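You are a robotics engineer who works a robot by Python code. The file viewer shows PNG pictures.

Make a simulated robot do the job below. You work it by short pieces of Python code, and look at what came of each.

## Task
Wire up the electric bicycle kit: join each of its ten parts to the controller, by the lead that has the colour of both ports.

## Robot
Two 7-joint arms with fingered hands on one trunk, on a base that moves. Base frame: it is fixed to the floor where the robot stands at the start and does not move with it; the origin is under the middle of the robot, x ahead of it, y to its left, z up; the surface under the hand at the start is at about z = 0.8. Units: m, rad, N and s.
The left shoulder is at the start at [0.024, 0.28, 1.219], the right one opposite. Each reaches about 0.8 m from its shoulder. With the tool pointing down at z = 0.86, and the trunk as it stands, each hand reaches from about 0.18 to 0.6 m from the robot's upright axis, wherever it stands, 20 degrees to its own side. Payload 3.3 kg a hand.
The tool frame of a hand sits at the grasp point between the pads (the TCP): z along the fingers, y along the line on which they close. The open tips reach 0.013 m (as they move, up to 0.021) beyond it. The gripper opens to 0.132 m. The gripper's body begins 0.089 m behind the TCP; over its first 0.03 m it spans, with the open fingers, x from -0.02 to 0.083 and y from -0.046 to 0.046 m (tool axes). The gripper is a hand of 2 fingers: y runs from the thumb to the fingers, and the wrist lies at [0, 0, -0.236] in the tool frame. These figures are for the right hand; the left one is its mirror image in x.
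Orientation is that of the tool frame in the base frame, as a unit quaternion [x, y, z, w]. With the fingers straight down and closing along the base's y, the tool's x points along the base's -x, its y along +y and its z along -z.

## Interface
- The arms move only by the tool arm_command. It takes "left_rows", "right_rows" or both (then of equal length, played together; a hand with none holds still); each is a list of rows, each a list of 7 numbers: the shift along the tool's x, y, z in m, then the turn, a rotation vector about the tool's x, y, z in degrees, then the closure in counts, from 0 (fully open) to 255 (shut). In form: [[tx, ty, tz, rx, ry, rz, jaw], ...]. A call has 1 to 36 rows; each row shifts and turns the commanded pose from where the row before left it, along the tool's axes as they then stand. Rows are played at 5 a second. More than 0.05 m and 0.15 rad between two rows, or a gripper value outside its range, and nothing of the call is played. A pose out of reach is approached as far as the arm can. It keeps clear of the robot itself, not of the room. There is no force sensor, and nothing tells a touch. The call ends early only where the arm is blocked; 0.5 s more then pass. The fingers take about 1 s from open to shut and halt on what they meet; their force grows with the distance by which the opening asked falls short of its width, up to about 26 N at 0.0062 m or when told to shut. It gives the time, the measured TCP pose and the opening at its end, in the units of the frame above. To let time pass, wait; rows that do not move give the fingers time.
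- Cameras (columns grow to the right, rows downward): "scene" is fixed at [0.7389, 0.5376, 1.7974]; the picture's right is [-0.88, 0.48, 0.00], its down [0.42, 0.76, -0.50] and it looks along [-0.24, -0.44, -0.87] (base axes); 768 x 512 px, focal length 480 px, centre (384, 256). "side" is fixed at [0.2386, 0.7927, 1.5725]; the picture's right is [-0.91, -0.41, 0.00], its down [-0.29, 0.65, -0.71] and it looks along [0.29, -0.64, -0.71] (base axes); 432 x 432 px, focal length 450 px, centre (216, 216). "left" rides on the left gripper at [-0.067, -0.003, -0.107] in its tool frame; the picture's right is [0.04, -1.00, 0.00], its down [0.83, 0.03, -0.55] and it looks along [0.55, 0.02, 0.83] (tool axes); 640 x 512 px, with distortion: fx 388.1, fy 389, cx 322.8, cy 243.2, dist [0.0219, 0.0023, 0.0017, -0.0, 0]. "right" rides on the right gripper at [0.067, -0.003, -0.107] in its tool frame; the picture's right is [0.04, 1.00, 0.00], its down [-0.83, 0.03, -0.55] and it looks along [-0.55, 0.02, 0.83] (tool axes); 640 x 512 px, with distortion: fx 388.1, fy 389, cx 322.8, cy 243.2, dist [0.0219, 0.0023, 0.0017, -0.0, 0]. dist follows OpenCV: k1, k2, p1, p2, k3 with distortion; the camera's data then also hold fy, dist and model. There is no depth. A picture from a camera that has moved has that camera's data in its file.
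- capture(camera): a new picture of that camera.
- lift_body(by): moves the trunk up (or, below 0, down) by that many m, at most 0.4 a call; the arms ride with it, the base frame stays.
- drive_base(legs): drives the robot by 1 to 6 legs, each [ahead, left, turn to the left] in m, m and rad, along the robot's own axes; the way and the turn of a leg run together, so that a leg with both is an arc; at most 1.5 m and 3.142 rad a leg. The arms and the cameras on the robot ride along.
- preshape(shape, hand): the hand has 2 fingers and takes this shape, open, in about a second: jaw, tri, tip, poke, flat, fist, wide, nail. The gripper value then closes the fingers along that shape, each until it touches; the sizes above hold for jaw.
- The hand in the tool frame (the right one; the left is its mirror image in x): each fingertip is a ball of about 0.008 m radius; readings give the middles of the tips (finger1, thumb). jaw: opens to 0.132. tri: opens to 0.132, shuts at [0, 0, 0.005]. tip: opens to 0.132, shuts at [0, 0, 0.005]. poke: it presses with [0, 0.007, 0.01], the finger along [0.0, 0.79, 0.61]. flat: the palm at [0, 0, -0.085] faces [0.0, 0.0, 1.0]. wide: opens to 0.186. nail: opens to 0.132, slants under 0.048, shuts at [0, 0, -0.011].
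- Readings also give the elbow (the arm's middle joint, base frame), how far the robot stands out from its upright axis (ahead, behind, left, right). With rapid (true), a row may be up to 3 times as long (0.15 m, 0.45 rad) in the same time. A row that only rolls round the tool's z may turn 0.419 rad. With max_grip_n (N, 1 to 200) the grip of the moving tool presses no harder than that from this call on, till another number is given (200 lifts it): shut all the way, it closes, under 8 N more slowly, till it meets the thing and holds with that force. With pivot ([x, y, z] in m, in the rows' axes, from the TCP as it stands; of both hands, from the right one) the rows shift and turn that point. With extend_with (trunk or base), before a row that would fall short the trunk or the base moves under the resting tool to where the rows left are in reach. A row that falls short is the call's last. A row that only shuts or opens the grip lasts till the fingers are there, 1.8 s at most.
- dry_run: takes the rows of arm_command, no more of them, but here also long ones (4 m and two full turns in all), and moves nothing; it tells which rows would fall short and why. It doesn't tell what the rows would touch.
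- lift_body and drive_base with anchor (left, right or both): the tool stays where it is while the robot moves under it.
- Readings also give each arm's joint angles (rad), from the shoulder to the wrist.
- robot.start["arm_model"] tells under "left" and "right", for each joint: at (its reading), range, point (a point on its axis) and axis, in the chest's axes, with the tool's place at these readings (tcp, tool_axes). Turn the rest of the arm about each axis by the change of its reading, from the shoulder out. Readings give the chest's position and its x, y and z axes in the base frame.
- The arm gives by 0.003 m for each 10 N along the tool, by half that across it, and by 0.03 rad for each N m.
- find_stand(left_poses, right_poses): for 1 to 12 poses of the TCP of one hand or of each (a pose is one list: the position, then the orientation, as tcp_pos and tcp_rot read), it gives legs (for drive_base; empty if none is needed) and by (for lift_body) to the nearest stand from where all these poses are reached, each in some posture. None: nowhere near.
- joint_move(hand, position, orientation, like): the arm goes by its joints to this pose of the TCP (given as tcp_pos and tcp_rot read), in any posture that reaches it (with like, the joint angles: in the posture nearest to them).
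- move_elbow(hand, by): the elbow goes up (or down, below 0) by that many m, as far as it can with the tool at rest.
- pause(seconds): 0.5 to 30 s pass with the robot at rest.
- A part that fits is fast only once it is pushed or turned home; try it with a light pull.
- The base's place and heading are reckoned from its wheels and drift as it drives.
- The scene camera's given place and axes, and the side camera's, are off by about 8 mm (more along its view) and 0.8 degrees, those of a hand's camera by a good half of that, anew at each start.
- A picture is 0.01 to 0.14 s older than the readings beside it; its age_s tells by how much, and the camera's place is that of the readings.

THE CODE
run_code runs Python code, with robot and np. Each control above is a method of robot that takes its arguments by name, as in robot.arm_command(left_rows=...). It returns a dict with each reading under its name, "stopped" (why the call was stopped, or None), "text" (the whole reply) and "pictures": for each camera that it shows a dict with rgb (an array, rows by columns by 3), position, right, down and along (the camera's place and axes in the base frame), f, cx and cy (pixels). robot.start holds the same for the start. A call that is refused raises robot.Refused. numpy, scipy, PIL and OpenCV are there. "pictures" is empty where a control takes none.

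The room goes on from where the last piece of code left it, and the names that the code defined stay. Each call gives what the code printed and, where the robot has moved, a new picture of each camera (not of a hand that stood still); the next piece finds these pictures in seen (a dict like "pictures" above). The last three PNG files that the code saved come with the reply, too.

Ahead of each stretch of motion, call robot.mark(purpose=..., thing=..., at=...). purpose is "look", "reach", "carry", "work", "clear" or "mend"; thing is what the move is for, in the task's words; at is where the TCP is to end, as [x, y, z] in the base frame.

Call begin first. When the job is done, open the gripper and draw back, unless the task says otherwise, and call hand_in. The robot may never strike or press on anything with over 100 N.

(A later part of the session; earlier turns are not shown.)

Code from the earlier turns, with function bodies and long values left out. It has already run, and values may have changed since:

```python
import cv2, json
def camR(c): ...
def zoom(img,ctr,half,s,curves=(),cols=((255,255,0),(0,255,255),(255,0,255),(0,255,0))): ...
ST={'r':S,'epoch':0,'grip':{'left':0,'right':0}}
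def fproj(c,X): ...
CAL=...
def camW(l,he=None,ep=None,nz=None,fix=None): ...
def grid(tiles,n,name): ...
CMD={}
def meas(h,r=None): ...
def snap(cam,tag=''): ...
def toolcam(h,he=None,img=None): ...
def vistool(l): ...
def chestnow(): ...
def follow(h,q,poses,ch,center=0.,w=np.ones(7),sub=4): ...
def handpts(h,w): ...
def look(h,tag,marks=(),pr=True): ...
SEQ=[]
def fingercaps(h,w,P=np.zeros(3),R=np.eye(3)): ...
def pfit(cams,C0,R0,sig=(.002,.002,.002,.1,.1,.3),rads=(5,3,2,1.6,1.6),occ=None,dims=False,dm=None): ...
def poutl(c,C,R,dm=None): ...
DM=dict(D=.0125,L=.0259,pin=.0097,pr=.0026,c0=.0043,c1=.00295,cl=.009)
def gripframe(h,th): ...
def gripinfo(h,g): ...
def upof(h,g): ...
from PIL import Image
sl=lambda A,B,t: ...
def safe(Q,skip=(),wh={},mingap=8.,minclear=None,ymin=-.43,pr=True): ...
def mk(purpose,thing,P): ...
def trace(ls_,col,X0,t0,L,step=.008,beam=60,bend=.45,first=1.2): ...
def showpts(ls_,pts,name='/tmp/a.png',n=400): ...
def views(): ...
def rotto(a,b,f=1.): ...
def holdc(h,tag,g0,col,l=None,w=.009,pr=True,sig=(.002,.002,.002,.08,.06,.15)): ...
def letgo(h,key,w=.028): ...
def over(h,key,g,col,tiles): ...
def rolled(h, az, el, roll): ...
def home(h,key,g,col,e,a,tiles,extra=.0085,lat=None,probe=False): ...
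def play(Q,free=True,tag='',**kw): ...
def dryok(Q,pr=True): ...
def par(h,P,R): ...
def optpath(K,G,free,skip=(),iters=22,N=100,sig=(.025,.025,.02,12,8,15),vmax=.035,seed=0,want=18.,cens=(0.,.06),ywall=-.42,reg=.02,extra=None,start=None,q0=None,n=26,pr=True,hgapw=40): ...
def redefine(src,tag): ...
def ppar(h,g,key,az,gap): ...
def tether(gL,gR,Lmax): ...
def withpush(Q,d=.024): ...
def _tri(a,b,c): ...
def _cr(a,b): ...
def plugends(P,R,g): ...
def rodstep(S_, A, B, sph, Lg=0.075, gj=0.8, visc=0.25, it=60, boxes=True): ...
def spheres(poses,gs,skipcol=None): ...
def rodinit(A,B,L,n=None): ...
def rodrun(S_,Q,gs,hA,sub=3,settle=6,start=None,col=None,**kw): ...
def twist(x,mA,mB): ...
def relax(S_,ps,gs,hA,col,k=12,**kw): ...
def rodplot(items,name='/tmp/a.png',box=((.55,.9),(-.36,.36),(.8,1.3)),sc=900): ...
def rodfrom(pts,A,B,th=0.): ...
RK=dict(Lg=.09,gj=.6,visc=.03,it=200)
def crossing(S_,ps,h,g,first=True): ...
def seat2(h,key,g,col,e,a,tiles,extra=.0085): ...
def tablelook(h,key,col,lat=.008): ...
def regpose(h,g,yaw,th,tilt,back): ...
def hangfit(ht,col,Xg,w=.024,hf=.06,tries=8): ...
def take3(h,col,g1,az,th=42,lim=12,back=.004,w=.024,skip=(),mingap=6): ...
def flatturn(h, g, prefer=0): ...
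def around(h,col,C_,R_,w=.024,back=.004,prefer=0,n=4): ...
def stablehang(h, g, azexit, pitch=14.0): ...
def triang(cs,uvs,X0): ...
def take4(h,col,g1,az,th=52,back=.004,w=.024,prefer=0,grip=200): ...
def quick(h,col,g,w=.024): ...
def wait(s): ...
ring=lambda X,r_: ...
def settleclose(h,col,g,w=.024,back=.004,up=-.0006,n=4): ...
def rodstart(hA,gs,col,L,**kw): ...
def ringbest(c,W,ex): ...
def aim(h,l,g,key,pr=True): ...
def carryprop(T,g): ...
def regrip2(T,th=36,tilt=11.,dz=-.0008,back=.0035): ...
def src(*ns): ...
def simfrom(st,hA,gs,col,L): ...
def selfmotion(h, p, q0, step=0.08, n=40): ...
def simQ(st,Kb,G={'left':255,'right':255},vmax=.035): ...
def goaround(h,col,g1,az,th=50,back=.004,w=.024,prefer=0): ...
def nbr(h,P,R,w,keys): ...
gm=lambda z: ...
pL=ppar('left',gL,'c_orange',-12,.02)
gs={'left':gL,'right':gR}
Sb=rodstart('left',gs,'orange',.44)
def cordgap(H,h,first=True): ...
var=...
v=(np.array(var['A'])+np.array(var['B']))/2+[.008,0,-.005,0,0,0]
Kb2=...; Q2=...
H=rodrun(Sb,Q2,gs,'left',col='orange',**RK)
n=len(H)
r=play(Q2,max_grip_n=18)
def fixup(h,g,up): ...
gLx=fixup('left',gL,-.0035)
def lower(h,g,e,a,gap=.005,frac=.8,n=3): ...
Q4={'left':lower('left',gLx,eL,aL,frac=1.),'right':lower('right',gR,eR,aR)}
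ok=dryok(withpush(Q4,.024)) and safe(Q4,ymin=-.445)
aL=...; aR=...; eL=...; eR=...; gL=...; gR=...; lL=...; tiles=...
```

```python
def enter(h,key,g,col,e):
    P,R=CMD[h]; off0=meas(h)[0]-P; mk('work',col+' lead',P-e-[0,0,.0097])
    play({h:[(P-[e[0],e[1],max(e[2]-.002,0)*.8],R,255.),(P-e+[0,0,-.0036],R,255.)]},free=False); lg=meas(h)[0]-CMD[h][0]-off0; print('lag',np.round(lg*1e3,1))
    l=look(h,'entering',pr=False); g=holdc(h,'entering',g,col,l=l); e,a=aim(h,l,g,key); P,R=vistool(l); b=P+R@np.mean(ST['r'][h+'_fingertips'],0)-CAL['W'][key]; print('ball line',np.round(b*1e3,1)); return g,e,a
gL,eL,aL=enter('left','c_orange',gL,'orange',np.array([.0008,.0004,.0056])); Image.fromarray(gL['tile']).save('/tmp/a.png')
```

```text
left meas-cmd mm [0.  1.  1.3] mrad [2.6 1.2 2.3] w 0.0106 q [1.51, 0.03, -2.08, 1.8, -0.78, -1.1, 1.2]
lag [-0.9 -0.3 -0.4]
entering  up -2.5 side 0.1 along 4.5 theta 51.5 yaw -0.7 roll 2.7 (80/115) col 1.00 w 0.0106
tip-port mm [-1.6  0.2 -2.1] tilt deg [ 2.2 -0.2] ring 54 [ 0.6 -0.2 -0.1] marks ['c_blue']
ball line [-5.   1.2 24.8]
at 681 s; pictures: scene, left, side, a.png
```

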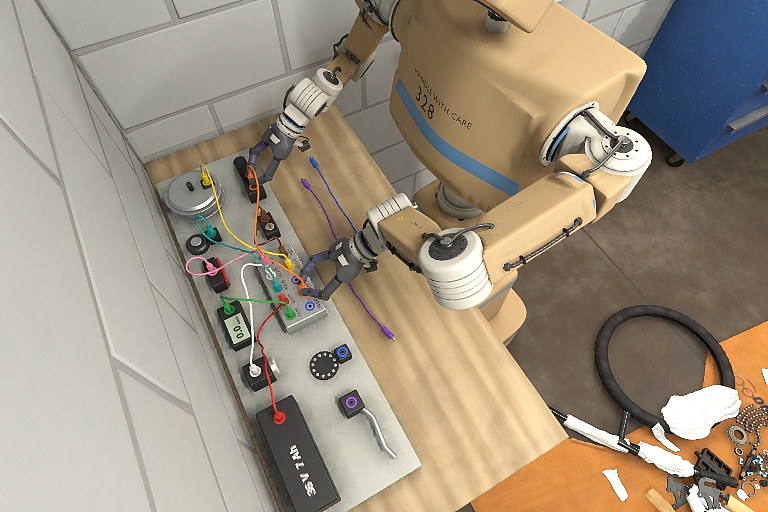

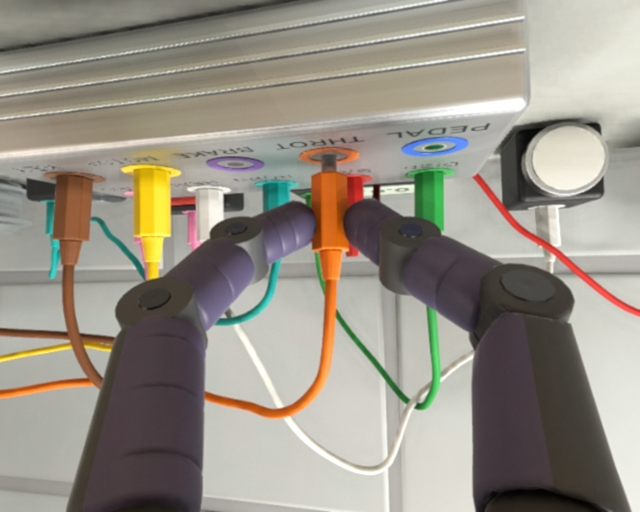

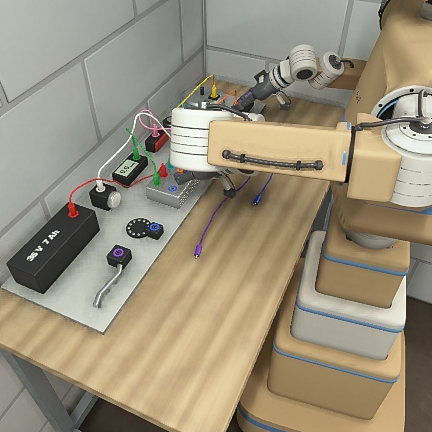

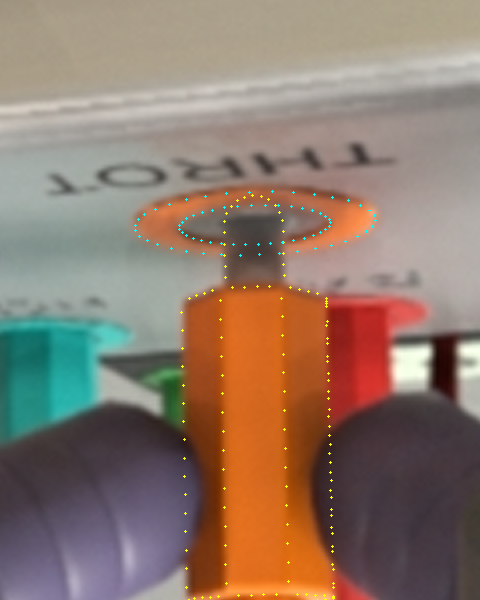

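```python
tiles=[]
gL,eL,aL,ok=home('left','c_orange',gL,'orange',eL,aL,tiles,lat=np.array([.0030,-.0006,0])); print('OK',ok)
grid([cv2.resize(t,(480,600)) for t in tiles],len(tiles),'/tmp/a.png')
```

```text
left meas-cmd mm [2.3 1.4 8.6] mrad [-0.3 -9.3  6. ] w 0.012 q [1.51, 0.01, -2.14, 1.76, -0.67, -1.09, 1.16]
home      up -1.7 side 0.7 along 2.4 theta 54.0 yaw -1.7 roll 1.8 (74/111) col 0.92 w 0.012
tip-port mm [  2.    0.1 -11.4] tilt deg [0.4 1. ] ring 18 [ 1.3  0.5 -1.6] marks []
lag [2.3 0.4 7.4] depth by arm -10.8
left meas-cmd mm [-0.2  1.4 -2.1] mrad [ 2.1  4.8 -0.6] w 0.0119 q [1.52, 0.02, -2.12, 1.78, -0.7, -1.08, 1.16]
pull [-0.2  0.4 -3.4]
plug rose 0.74 mm against its ring [[-0.5, -7.0], [0.0, -4.75]] match 0.97 0.97
OK True
at 682 s; pictures: scene, left, side, a.png
```

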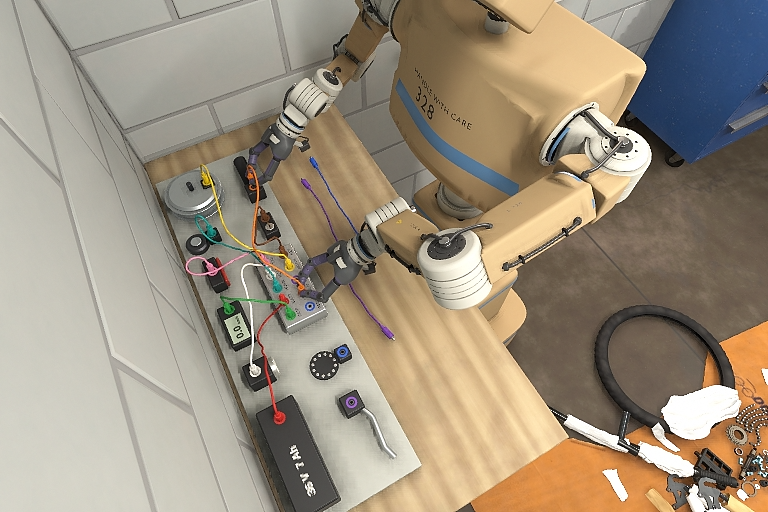

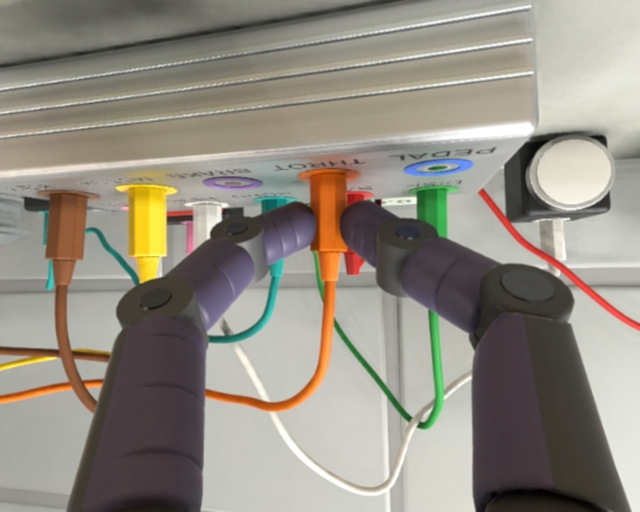

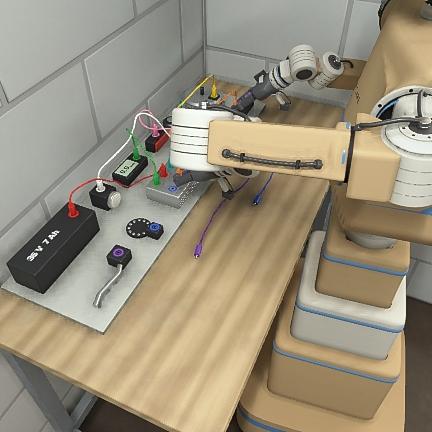

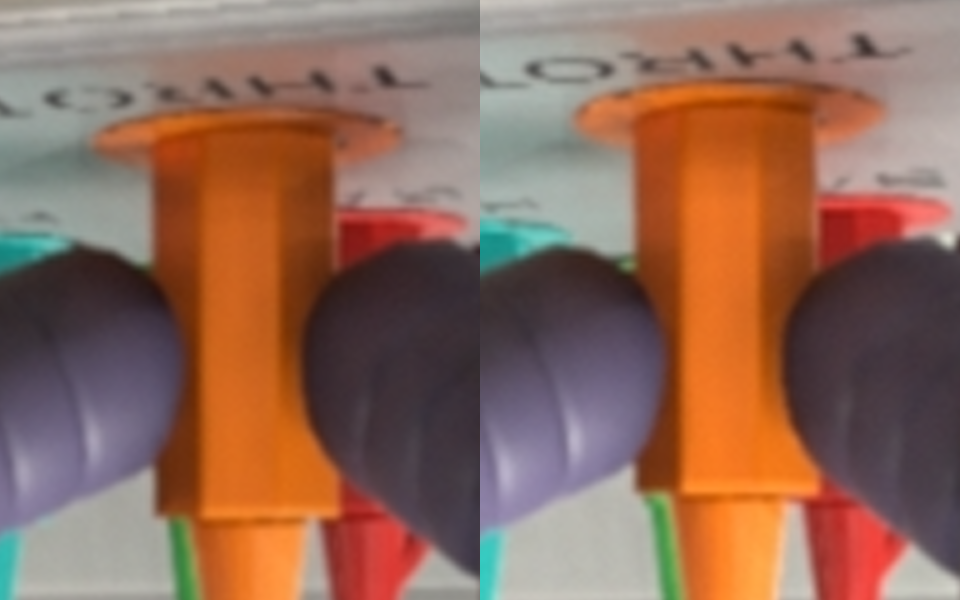

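```python
mk('clear','orange lead',CMD['left'][0]); letgo('left','c_orange',.024); q_=snap('left')
gR,eR,aR=enter('right','p_orange',gR,'orange',np.array([-.0002,.0001,.0049])); print(ST['r']['right_elbow'])
grid([gR['tile'],zoom(q_['c']['rgb'],(327,212),(48,60),5)],2,'/tmp/a.png')
```

```text
left meas-cmd mm [2.2 2.  0.6] mrad [ 1.2 -4.1 -0.5] w 0.025 q [1.52, 0.02, -2.13, 1.77, -0.68, -1.09, 1.15]
right meas-cmd mm [1.5 1.3 0.9] mrad [ 2.5 -0.4  0.8] w 0.0107 q [-0.06, 0.71, -0.43, 2.34, 0.11, -1.32, -0.76]
lag [1.4 1.2 0.3]
entering  up -3.9 side -1.5 along 4.8 theta 53.7 yaw -0.9 roll -0.0 (81/107) col 1.00 w 0.0107
tip-port mm [ 0.9 -0.  -2.9] tilt deg [-6.5 -0.2] ring 83 [-0.4  0.6  3. ] marks []
ball line [-0.8  0.7 28. ]
[0.3034, -0.4564, 0.9864]
at 684 s; pictures: scene, right, left, side, a.png
```

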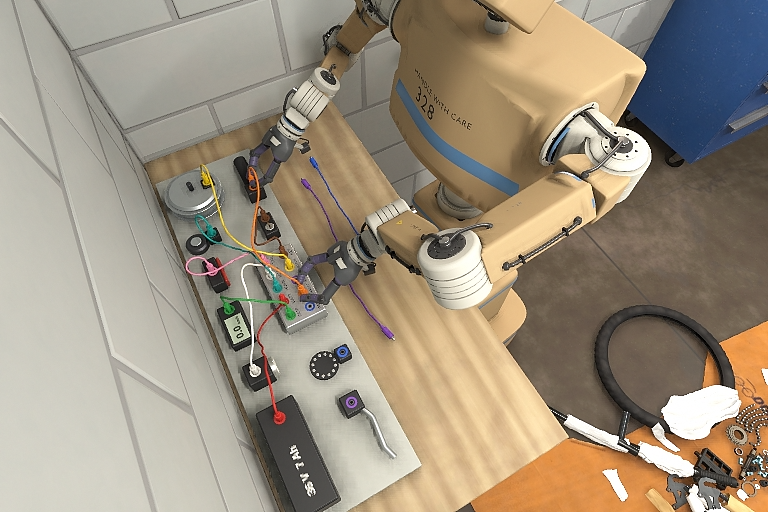

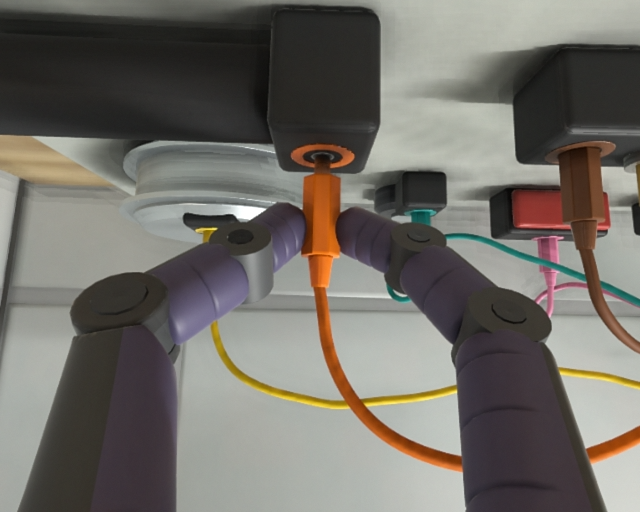

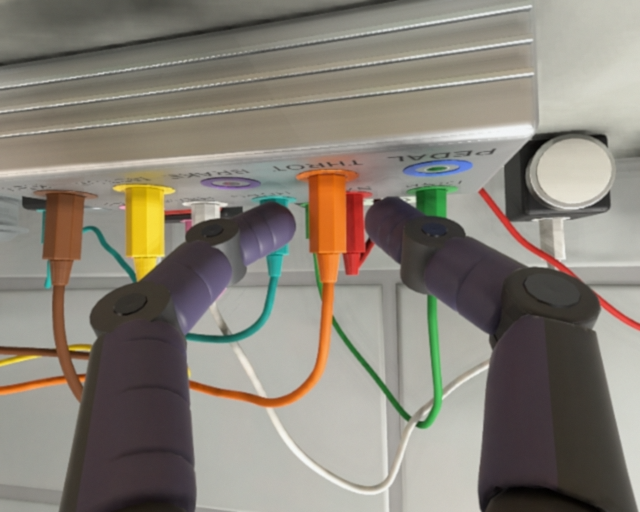

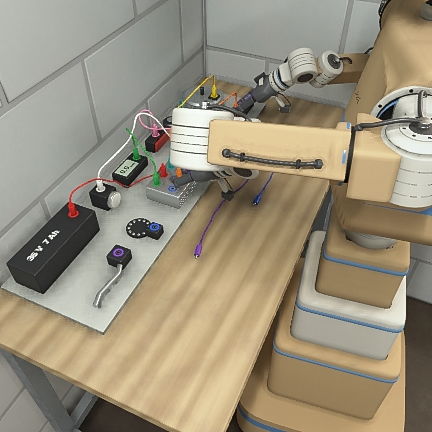

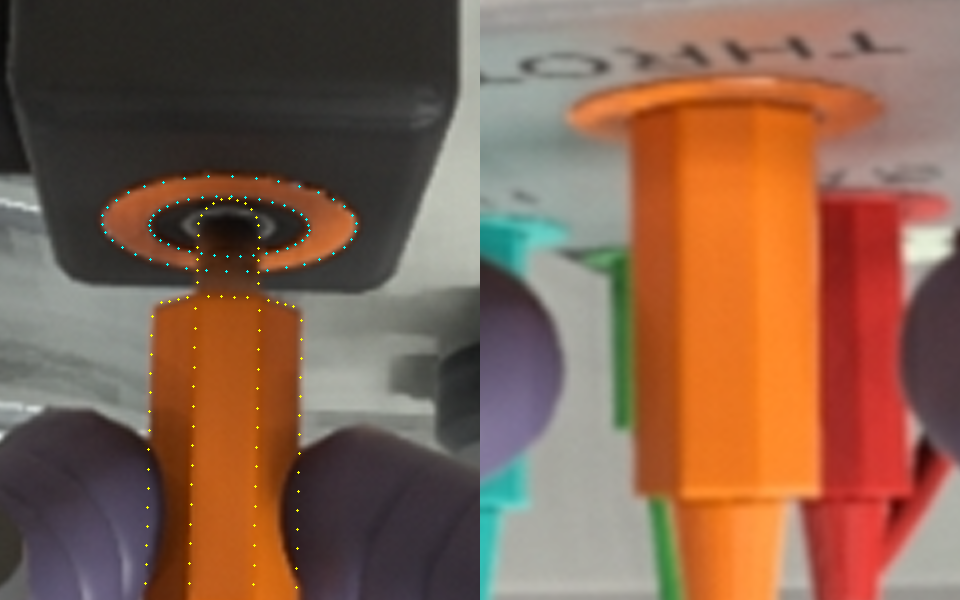

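```python
P,R=CMD['right']; q=np.array(ST['r']['right_joint angles']); ch=chestnow(); Bc=P+R@[0,-.0013,.0045]
print(np.round(follow('right',q,[meas('right')],ch)[-1],3))
for daz,dele in((0,0),(-1,0),(-2,0),(-3,0),(-4,0),(0,-3),(-2,-3)):
    p=par('right',P,R); Rn=rolled('right',p[3]+daz,p[4]+dele,p[5]); rows=[(Bc-[0,0,d]-R_@[0,-.0013,.0045],R_) for d,R_ in((0,sl(R,Rn,.6)),(.004,Rn),(.009,Rn),(.0153,Rn))]
    o=follow('right',q,rows,ch); print(daz,dele,np.round(o[:,9],3),np.round(o[-1,:7],2))
```

```text
[-0.075  0.643 -0.379  2.315  0.073 -1.316 -0.809  0.     0.296 -0.442  0.977]
0 0 [-0.45  -0.46  -0.47  -0.476] [ 0.05  0.83 -0.67  2.27  0.29 -1.26 -0.72]
-1 0 [-0.465 -0.48  -0.487 -0.492] [ 0.24  0.95 -0.93  2.27  0.31 -1.29 -0.54]
-2 0 [-0.475 -0.49  -0.495 -0.499] [ 0.42  1.02 -1.13  2.27  0.24 -1.31 -0.33]
-3 0 [-0.482 -0.493 -0.497 -0.5  ] [ 0.52  1.03 -1.22  2.27  0.12 -1.34 -0.15]
-4 0 [-0.486 -0.494 -0.497 -0.499] [ 0.55  1.03 -1.23  2.27  0.02 -1.36 -0.05]
0 -3 [-0.5   -0.489 -0.489 -0.489] [ 0.54  0.98 -1.49  2.26  0.96 -1.22 -0.85]
-2 -3 [-0.505 -0.469 -0.463 -0.454] [ 1.57  0.84 -2.57  2.27  0.33 -1.34  0.41]
at 684 s; pictures: none, as the robot has not moved
```

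```python
for daz,dele,dro in((1,0,0),(2,0,0),(4,0,0),(6,0,0),(0,2,0),(2,2,0),(0,0,2),(0,0,-2)):
    p=par('right',P,R); Rn=rolled('right',p[3]+daz,p[4]+dele,p[5]+dro); rows=[(Bc-[0,0,d]-R_@[0,-.0013,.0045],R_) for d,R_ in((0,sl(R,Rn,.6)),(.004,Rn),(.009,Rn),(.0153,Rn))]
    o=follow('right',q,rows,ch); print(daz,dele,dro,np.round(o[:,9],3),np.round(o[-1,:7],2))
for dz in(0,-.008,-.015):
    M_=selfmotion('right',par('right',P+[0,0,dz],R),q,n=30); print(dz)
    for r_ in M_[::4]: print('    ',np.round(r_[:7],2).tolist(),'m %.2f'%r_[7],np.round(r_[8:],3).tolist())
```

```text
1 0 0 [-0.429 -0.428 -0.44  -0.448] [-0.1   0.67 -0.43  2.28  0.18 -1.24 -0.88]
2 0 0 [-0.404 -0.385 -0.399 -0.409] [-0.18  0.48 -0.22  2.28  0.03 -1.23 -1.  ]
4 0 0 [-0.34  -0.286 -0.303 -0.315] [-0.21  0.1   0.13  2.27 -0.35 -1.21 -1.17]
6 0 0 [-0.273 -0.219 -0.223 -0.227] [-0.11 -0.23  0.48  2.27 -0.79 -1.22 -1.25]
0 2 0 [-0.403 -0.388 -0.399 -0.412] [-0.13  0.5  -0.27  2.27  0.05 -1.3  -0.95]
2 2 0 [-0.353 -0.305 -0.317 -0.332] [-0.19  0.17  0.    2.28 -0.12 -1.29 -1.24]
0 0 2 [-0.45  -0.461 -0.471 -0.477] [ 0.05  0.84 -0.68  2.27  0.28 -1.26 -0.74]
0 0 -2 [-0.449 -0.459 -0.469 -0.474] [ 0.04  0.82 -0.67  2.27  0.3  -1.26 -0.71]
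0
     [0.58, 0.95, -0.89, 2.3, -1.15, -1.28, 0.82] m 0.21 [0.413, -0.485, 1.068]
     [0.41, 0.9, -0.68, 2.3, -1.12, -1.29, 0.65] m 0.21 [0.393, -0.481, 1.046]
     [0.26, 0.85, -0.51, 2.31, -1.04, -1.3, 0.45] m 0.21 [0.37, -0.475, 1.026]
     [0.15, 0.8, -0.4, 2.31, -0.89, -1.31, 0.22] m 0.20 [0.349, -0.47, 1.011]
     [0.06, 0.76, -0.34, 2.31, -0.7, -1.31, -0.01] m 0.20 [0.332, -0.465, 1.001]
     [0.0, 0.73, -0.33, 2.31, -0.48, -1.31, -0.24] m 0.20 [0.318, -0.461, 0.995]
     [-0.04, 0.71, -0.35, 2.32, -0.26, -1.31, -0.46] m 0.20 [0.308, -0.457, 0.989]
     [-0.06, 0.69, -0.39, 2.32, -0.03, -1.31, -0.67] m 0.20 [0.301, -0.453, 0.985]
     [-0.07, 0.66, -0.45, 2.32, 0.26, -1.31, -0.94] m 0.20 [0.297, -0.444, 0.978]
     [-0.06, 0.62, -0.5, 2.31, 0.48, -1.31, -1.16] m 0.20 [0.296, -0.434, 0.972]
     [-0.05, 0.57, -0.53, 2.31, 0.7, -1.31, -1.39] m 0.20 [0.296, -0.421, 0.963]
     [-0.04, 0.5, -0.54, 2.31, 0.9, -1.31, -1.63] m 0.20 [0.295, -0.401, 0.953]
     [-0.04, 0.39, -0.51, 2.3, 1.05, -1.3, -1.89] m 0.21 [0.292, -0.374, 0.942]
     [-0.05, 0.24, -0.42, 2.3, 1.14, -1.28, -2.14] m 0.21 [0.284, -0.335, 0.931]
     [-0.06, 0.06, -0.29, 2.3, 1.15, -1.27, -2.36] m 0.21 [0.275, -0.287, 0.925]
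-0.008
     [1.05, 1.05, -1.59, 2.29, -0.71, -1.26, 0.78] m 0.22 [0.446, -0.495, 1.13]
     [0.86, 1.06, -1.38, 2.29, -0.67, -1.27, 0.63] m 0.22 [0.429, -0.5, 1.111]
     [0.68, 1.06, -1.18, 2.29, -0.61, -1.27, 0.48] m 0.22 [0.411, -0.503, 1.094]
     [0.5, 1.04, -1.0, 2.29, -0.52, -1.28, 0.31] m 0.22 [0.393, -0.503, 1.076]
     [0.34, 1.01, -0.84, 2.29, -0.4, -1.28, 0.11] m 0.22 [0.374, -0.501, 1.059]
     [0.21, 0.96, -0.72, 2.3, -0.26, -1.29, -0.11] m 0.22 [0.356, -0.496, 1.042]
     [0.11, 0.9, -0.64, 2.3, -0.09, -1.29, -0.34] m 0.22 [0.339, -0.488, 1.026]
     [0.03, 0.83, -0.58, 2.3, 0.08, -1.29, -0.58] m 0.22 [0.323, -0.477, 1.009]
     [-0.04, 0.72, -0.54, 2.29, 0.3, -1.29, -0.88] m 0.22 [0.306, -0.457, 0.989]
     [-0.07, 0.62, -0.5, 2.29, 0.46, -1.28, -1.14] m 0.22 [0.293, -0.435, 0.972]
     [-0.1, 0.5, -0.44, 2.29, 0.6, -1.27, -1.39] m 0.22 [0.28, -0.407, 0.955]
     [-0.13, 0.35, -0.37, 2.29, 0.7, -1.26, -1.64] m 0.22 [0.268, -0.37, 0.94]
     [-0.14, 0.18, -0.27, 2.29, 0.75, -1.25, -1.89] m 0.22 [0.256, -0.325, 0.929]
     [-0.14, -0.01, -0.16, 2.29, 0.75, -1.24, -2.12] m 0.23 [0.249, -0.273, 0.926]
     [-0.13, -0.21, -0.02, 2.29, 0.72, -1.22, -2.32] m 0.19 [0.248, -0.219, 0.932]
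-0.015
     [1.28, 1.03, -1.94, 2.27, -0.45, -1.25, 0.71] m 0.24 [0.462, -0.49, 1.154]
     [1.1, 1.07, -1.74, 2.27, -0.39, -1.26, 0.54] m 0.24 [0.444, -0.499, 1.135]
     [0.91, 1.09, -1.55, 2.28, -0.31, -1.26, 0.38] m 0.24 [0.427, -0.504, 1.118]
     [0.73, 1.09, -1.36, 2.28, -0.23, -1.27, 0.22] m 0.24 [0.41, -0.507, 1.101]
     [0.55, 1.07, -1.18, 2.28, -0.14, -1.27, 0.05] m 0.24 [0.393, -0.507, 1.083]
     [0.38, 1.04, -1.02, 2.28, -0.04, -1.27, -0.14] m 0.24 [0.376, -0.504, 1.065]
     [0.24, 0.98, -0.87, 2.28, 0.08, -1.27, -0.34] m 0.24 [0.357, -0.498, 1.045]
     [0.11, 0.9, -0.75, 2.28, 0.2, -1.27, -0.56] m 0.24 [0.338, -0.487, 1.024]
     [-0.01, 0.77, -0.61, 2.27, 0.35, -1.26, -0.86] m 0.24 [0.313, -0.464, 0.996]
     [-0.08, 0.63, -0.51, 2.27, 0.45, -1.26, -1.11] m 0.24 [0.293, -0.438, 0.974]
     [-0.13, 0.48, -0.41, 2.27, 0.52, -1.25, -1.35] m 0.24 [0.274, -0.403, 0.953]
     [-0.16, 0.31, -0.3, 2.27, 0.57, -1.23, -1.59] m 0.24 [0.257, -0.36, 0.937]
     [-0.18, 0.12, -0.19, 2.27, 0.58, -1.22, -1.82] m 0.24 [0.244, -0.31, 0.928]
     [-0.18, -0.08, -0.06, 2.27, 0.56, -1.21, -2.03] m 0.24 [0.238, -0.256, 0.928]
     [-0.15, -0.28, 0.07, 2.27, 0.51, -1.19, -2.23] m 0.12 [0.24, -0.202, 0.937]
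at 684 s; pictures: none, as the robot has not moved
```

```python
p=par('right',P,R); Rn=rolled('right',p[3]+3,p[4],p[5]); off0=meas('right')[0]-P; lat=np.array([.0004,0,0]); bt=np.array([0,-.0013,.0045]); z0=meas('right')[0][2]
rows=[(Bc+lat*u-[0,0,d]-R_@bt,R_,255.) for d,u,R_ in((.001,0,sl(R,Rn,.7)),(.005,.5,Rn),(.010,1,Rn),(.0155,1,Rn))]
print(np.round(follow('right',q,rows,ch)[:,9],3)); assert dryok({'right':rows})
play({'right':rows},free=False,max_grip_n=200); print(ST['r']['right_elbow'],'down %.1f'%((z0-meas('right')[0][2])*1e3))
lh=look('right','home',pr=False); ST['home']=dict(lh=lh,lag=meas('right')[0]-CMD['right'][0]-off0,off0=off0,gi=gR); print(np.round(ST['home']['lag']*1e3,1))
Image.fromarray(zoom(lh['c']['rgb'],(327,212),(48,60),7)).save('/tmp/a.png')
```

```text
[-0.364 -0.343 -0.358 -0.367]
right meas-cmd mm [1.5 1.1 0.8] mrad [ 1.9 -7.8  0.4] w 0.0099 q [-0.22, 0.33, -0.06, 2.3, -0.13, -1.21, -1.06]
[0.2471, -0.3718, 0.9439] down 15.6
[ 0.1 -0.1 -0.1]
at 686 s; pictures: scene, right, side, a.png
```

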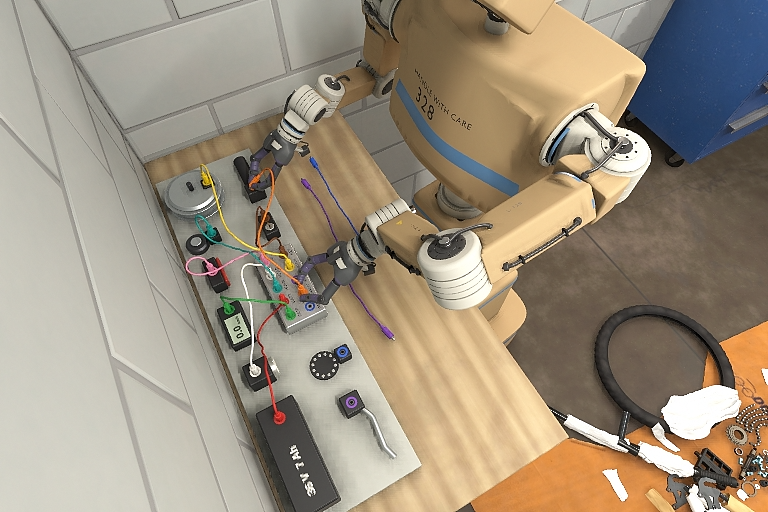

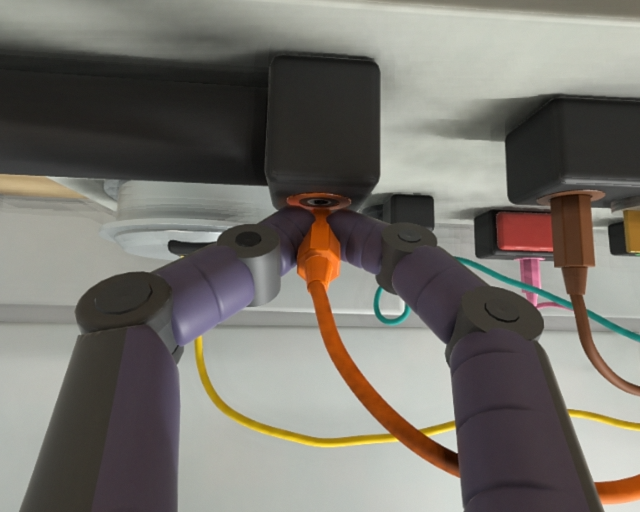

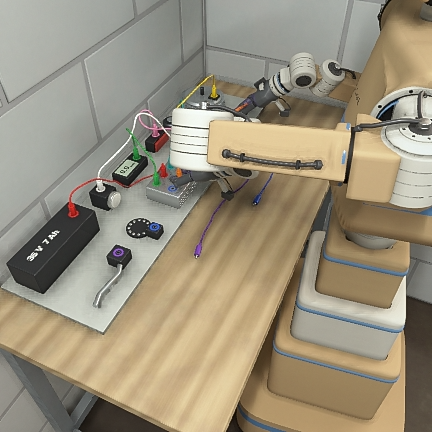

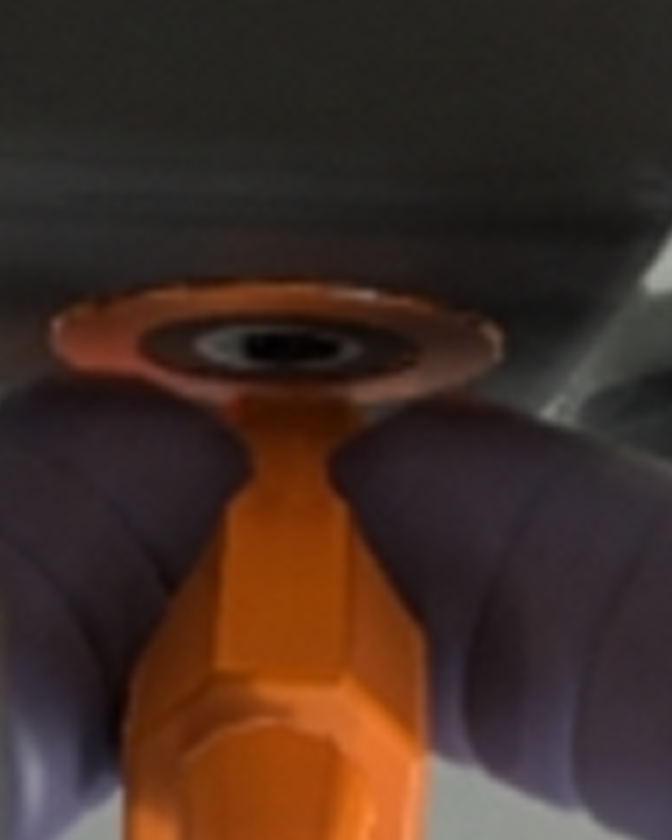

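```python
print(ST['r']['right_fingertips'],ST['r']['right_width'],np.round(par('right',*meas('right')),3))
q_=snap('right'); s_=snap('scene'); sd2=snap('side')
Image.fromarray(gm(zoom(q_['c']['rgb'],(322,245),(75,65),7))).save('/tmp/a.png')
grid([zoom(s_['c']['rgb'],(260,178),(30,30),14),zoom(sd2['c']['rgb'],(238,112),(30,30),14)],2,'/tmp/b.png')
```

```text
[[0.0, 0.0061, 0.0025], [0.0009, -0.0098, 0.0022]] 0.0099 [  0.656  -0.256   0.865   3.799  42.538 178.956]
at 686 s; pictures: a.png, b.png
```

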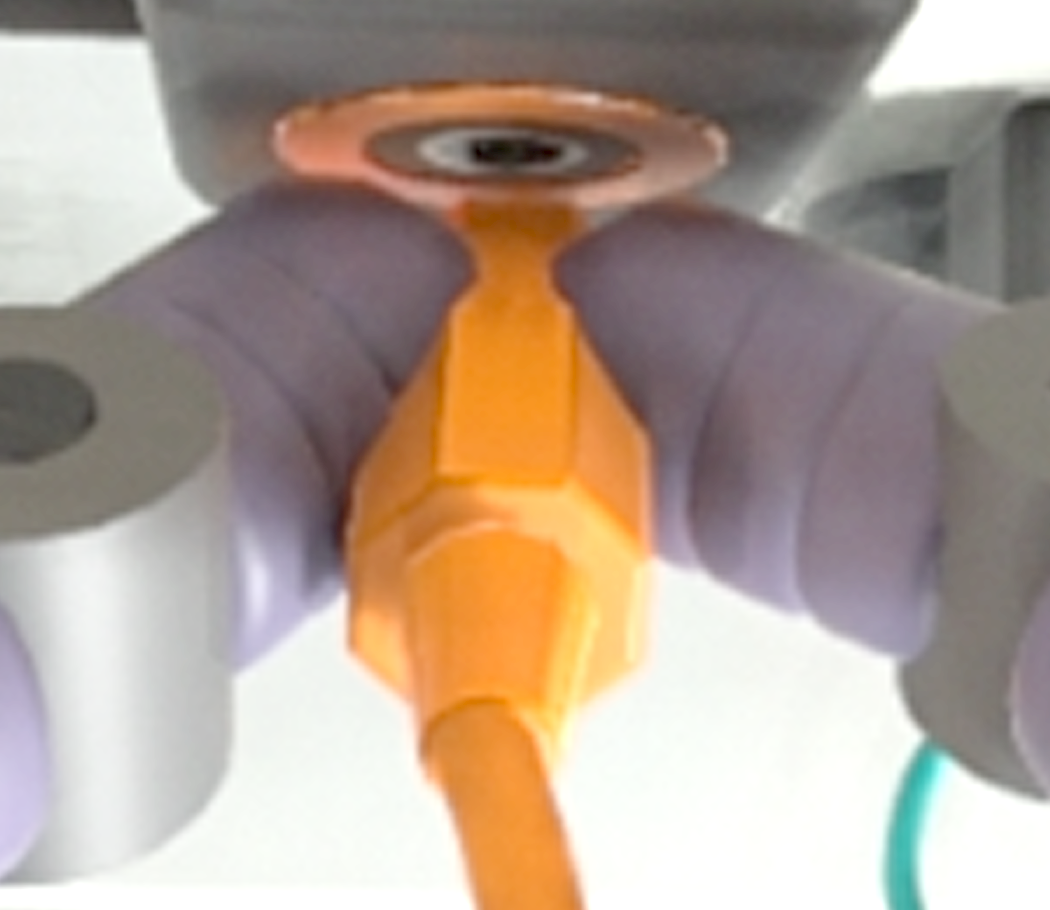

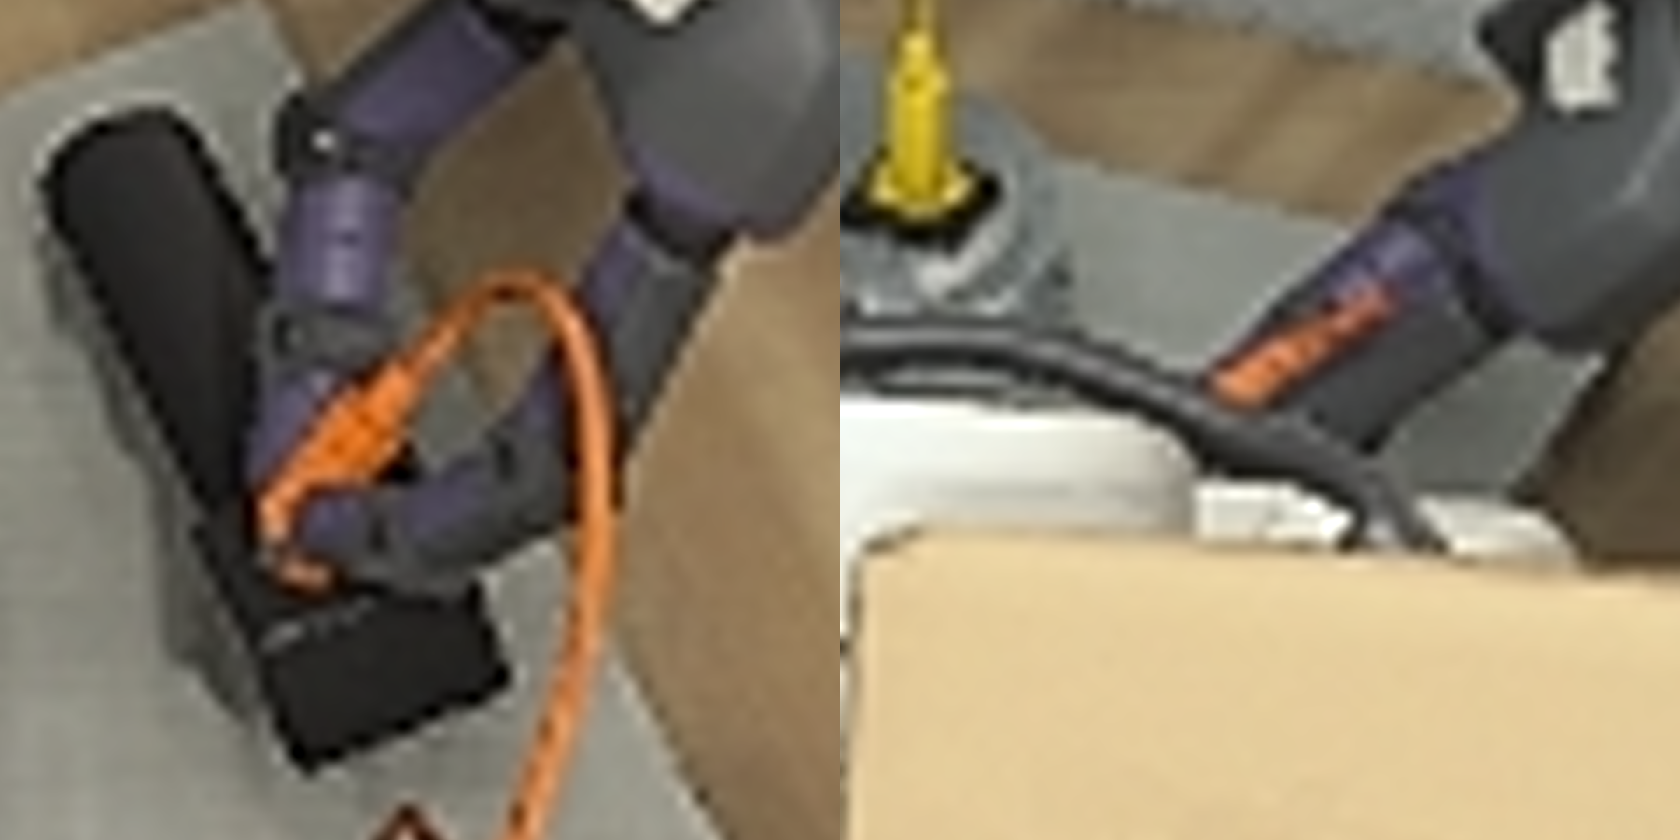

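```python
tc=toolcam('right',img=q_['c']['rgb']); o=tc['position']; best=[]
def rayT(u,v): 
    d=np.array([(u-tc['cx'])/tc['f'],(v-tc['cy'])/tc['f'],1.]); return camR(tc)@d
rear=o+rayT(247+500/7,180+600/7)*.111
for th in(-20,-12,-4,4,12):
    Fr=gripframe('right',th); k=pfit([tc],rear+Fr[:,2]*.013,Fr,(.003,.003,.003,.12,.12,.15),rads=(6,4,2.5,1.6),occ=fingercaps('right',.004)[:0]); best.append(k); print(th,gripinfo('right',k))
k=max(best,key=lambda k:k['good']); Pm,Rm=meas('right'); print('centre',np.round(Pm+Rm@k['C'],4),'tip',np.round(Pm+Rm@(k['C']+k['R'][:,2]*.0227),4),'axis',np.round(Rm@k['R'][:,2],2),'port',np.round(CAL['W']['p_orange'],4))
Image.fromarray(gm(zoom(q_['c']['rgb'],(322,245),(60,60),7,[poutl(tc,k['C'],k['R'])]))).save('/tmp/b.png')
V=views(); co=trace(V,'orange',CAL['W']['c_orange']+[0,0,.035],[0,0,1.],.43,first=.4); print(np.round(co[::3],3).tolist()); showpts(V,co)
```

```text
-20 up -6.7 side -1.5 along -5.4 theta -21.4 yaw 1.7 roll -0.7 (60/105)
-12 up -6.5 side -1.5 along -5.5 theta -20.9 yaw 1.6 roll -0.5 (58/104)
-4 up -1.5 side -1.7 along -6.1 theta -2.3 yaw 0.5 roll 0.1 (62/82)
4 up 0.6 side -1.7 along -5.8 theta 4.8 yaw 0.5 roll 0.2 (57/93)
12 up 2.6 side -1.9 along -4.8 theta 11.1 yaw -0.2 roll 0.7 (53/84)
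centre [ 0.656  -0.2576  0.8666] tip [ 0.6733 -0.2562  0.8519] axis [ 0.76  0.06 -0.65] port [ 0.6585 -0.2578  0.8519]
[[0.671, 0.063, 0.887], [0.677, 0.058, 0.909], [0.688, 0.047, 0.928], [0.698, 0.029, 0.94], [0.707, 0.008, 0.945], [0.711, -0.015, 0.945], [0.709, -0.039, 0.943], [0.703, -0.061, 0.938], [0.696, -0.084, 0.932], [0.688, -0.106, 0.929], [0.681, -0.128, 0.925], [0.676, -0.146, 0.911], [0.674, -0.159, 0.891], [0.665, -0.166, 0.87], [0.65, -0.176, 0.855], [0.635, -0.192, 0.858], [0.617, -0.205, 0.868], [0.598, -0.218, 0.874]]
at 686 s; pictures: b.png, a.png
```

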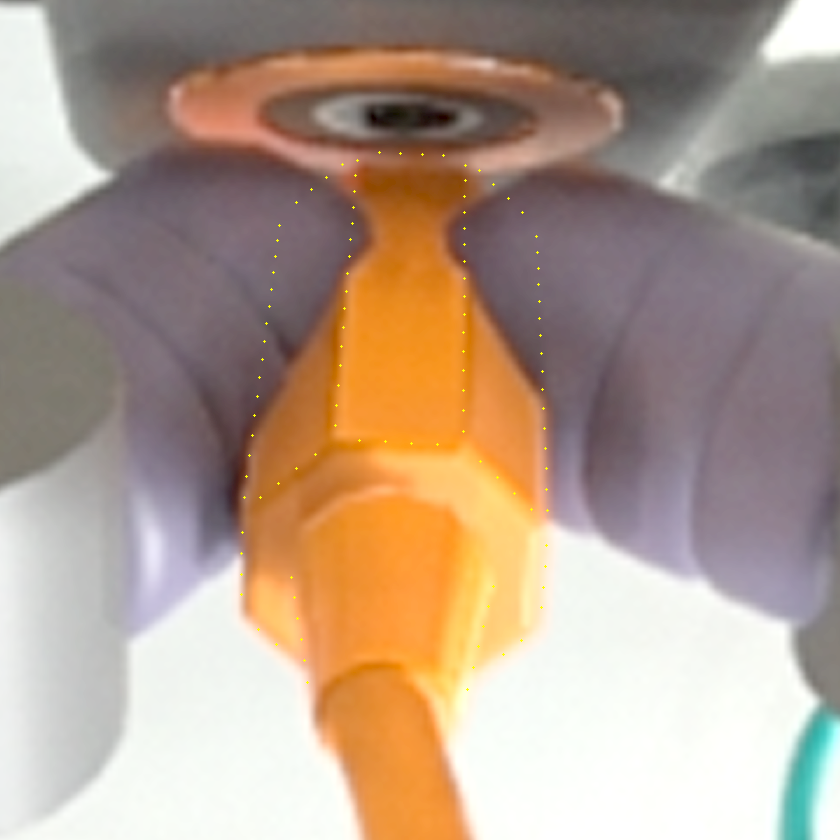

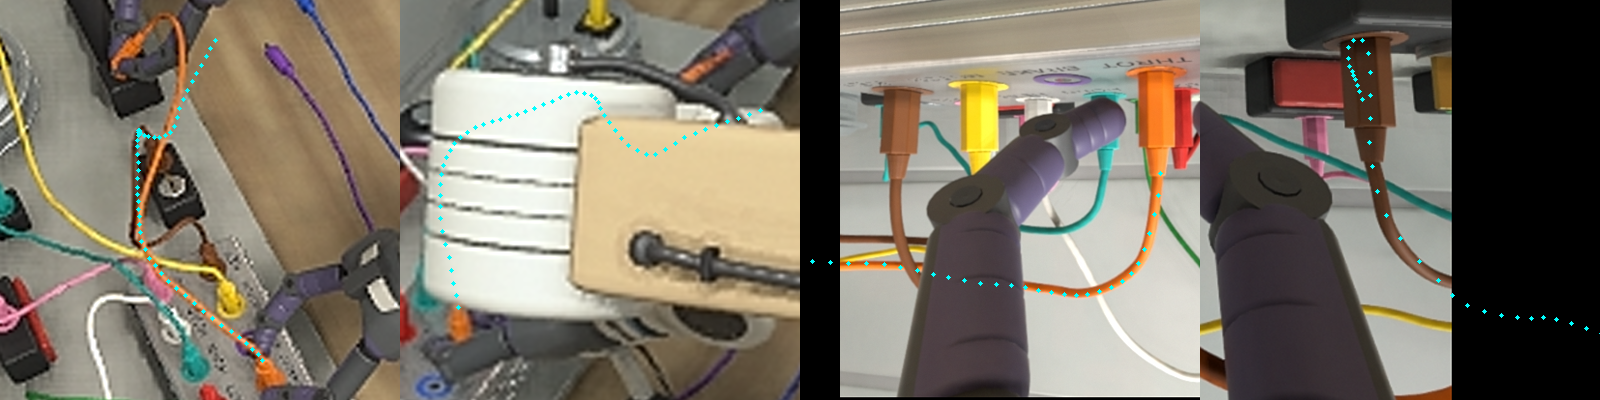

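```python
t=[]
for l,ctr in((V[0],(260,178)),(V[1],(243,108))):
    c=camW(l); cu=[]
    for k in(best[0],best[2]):
        C=Pm+Rm@k['C']; a=Rm@k['R'][:,2]; cu.append(fproj(c,np.array([C+a*s for s in np.arange(-.022,.0231,.003)])))
    hp,nm=handpts('right',.004); cu.append(fproj(c,Pm+hp[[i for i,x in enumerate(nm) if x[1:] in('ball','knuck','mid')],:3]@Rm.T))
    t.append(zoom(c['rgb'],ctr,22,20,cu))
grid(t,2,'/tmp/a.png')
```

```text
at 686 s; pictures: a.png
```

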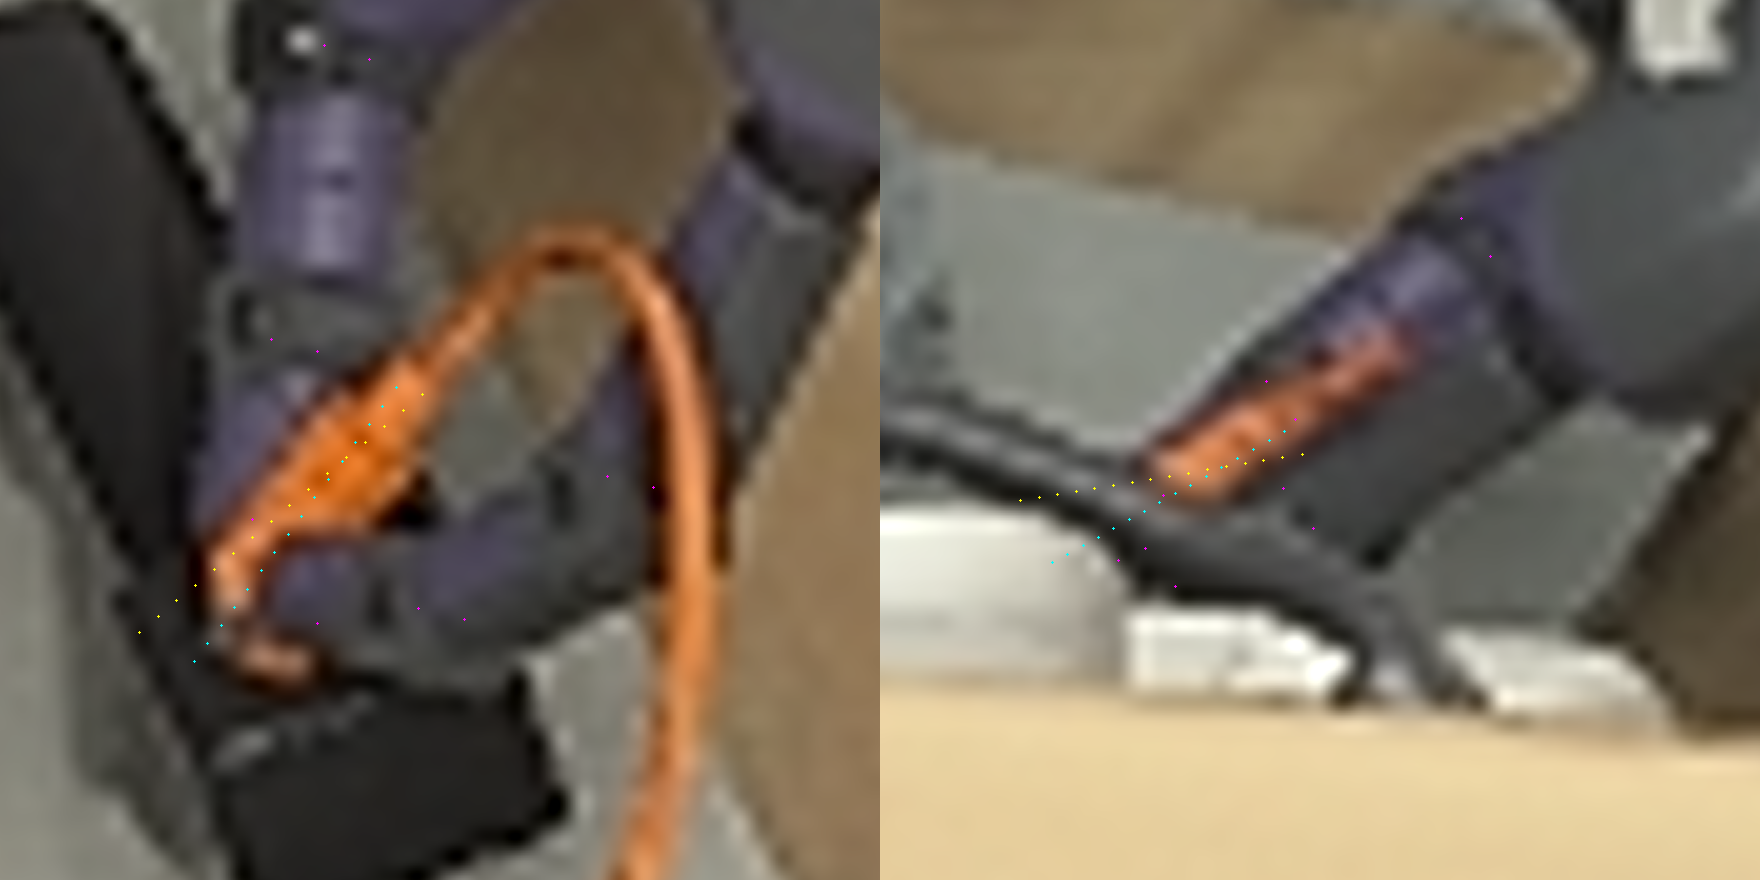

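```python
k=best[2]; C=Pm+Rm@k['C']; a=Rm@k['R'][:,2]
c2=trace([V[0],V[2],V[3]],'orange',C-a*.022,-a,.26,first=.4,bend=.35); print(np.round(c2[::2],3).tolist()); showpts(V,c2,n=450)
Image.fromarray(V[3]['c']['rgb']).save('/tmp/b.png')
```

```text
[[0.639, -0.259, 0.881], [0.627, -0.258, 0.891], [0.618, -0.253, 0.903], [0.614, -0.243, 0.914], [0.613, -0.229, 0.922], [0.613, -0.215, 0.93], [0.614, -0.202, 0.938], [0.615, -0.188, 0.946], [0.617, -0.174, 0.954], [0.618, -0.16, 0.963], [0.62, -0.147, 0.971], [0.622, -0.134, 0.98], [0.624, -0.12, 0.988], [0.627, -0.107, 0.997], [0.63, -0.094, 1.005], [0.633, -0.08, 1.013], [0.636, -0.066, 1.021]]
at 686 s; pictures: a.png, b.png
```

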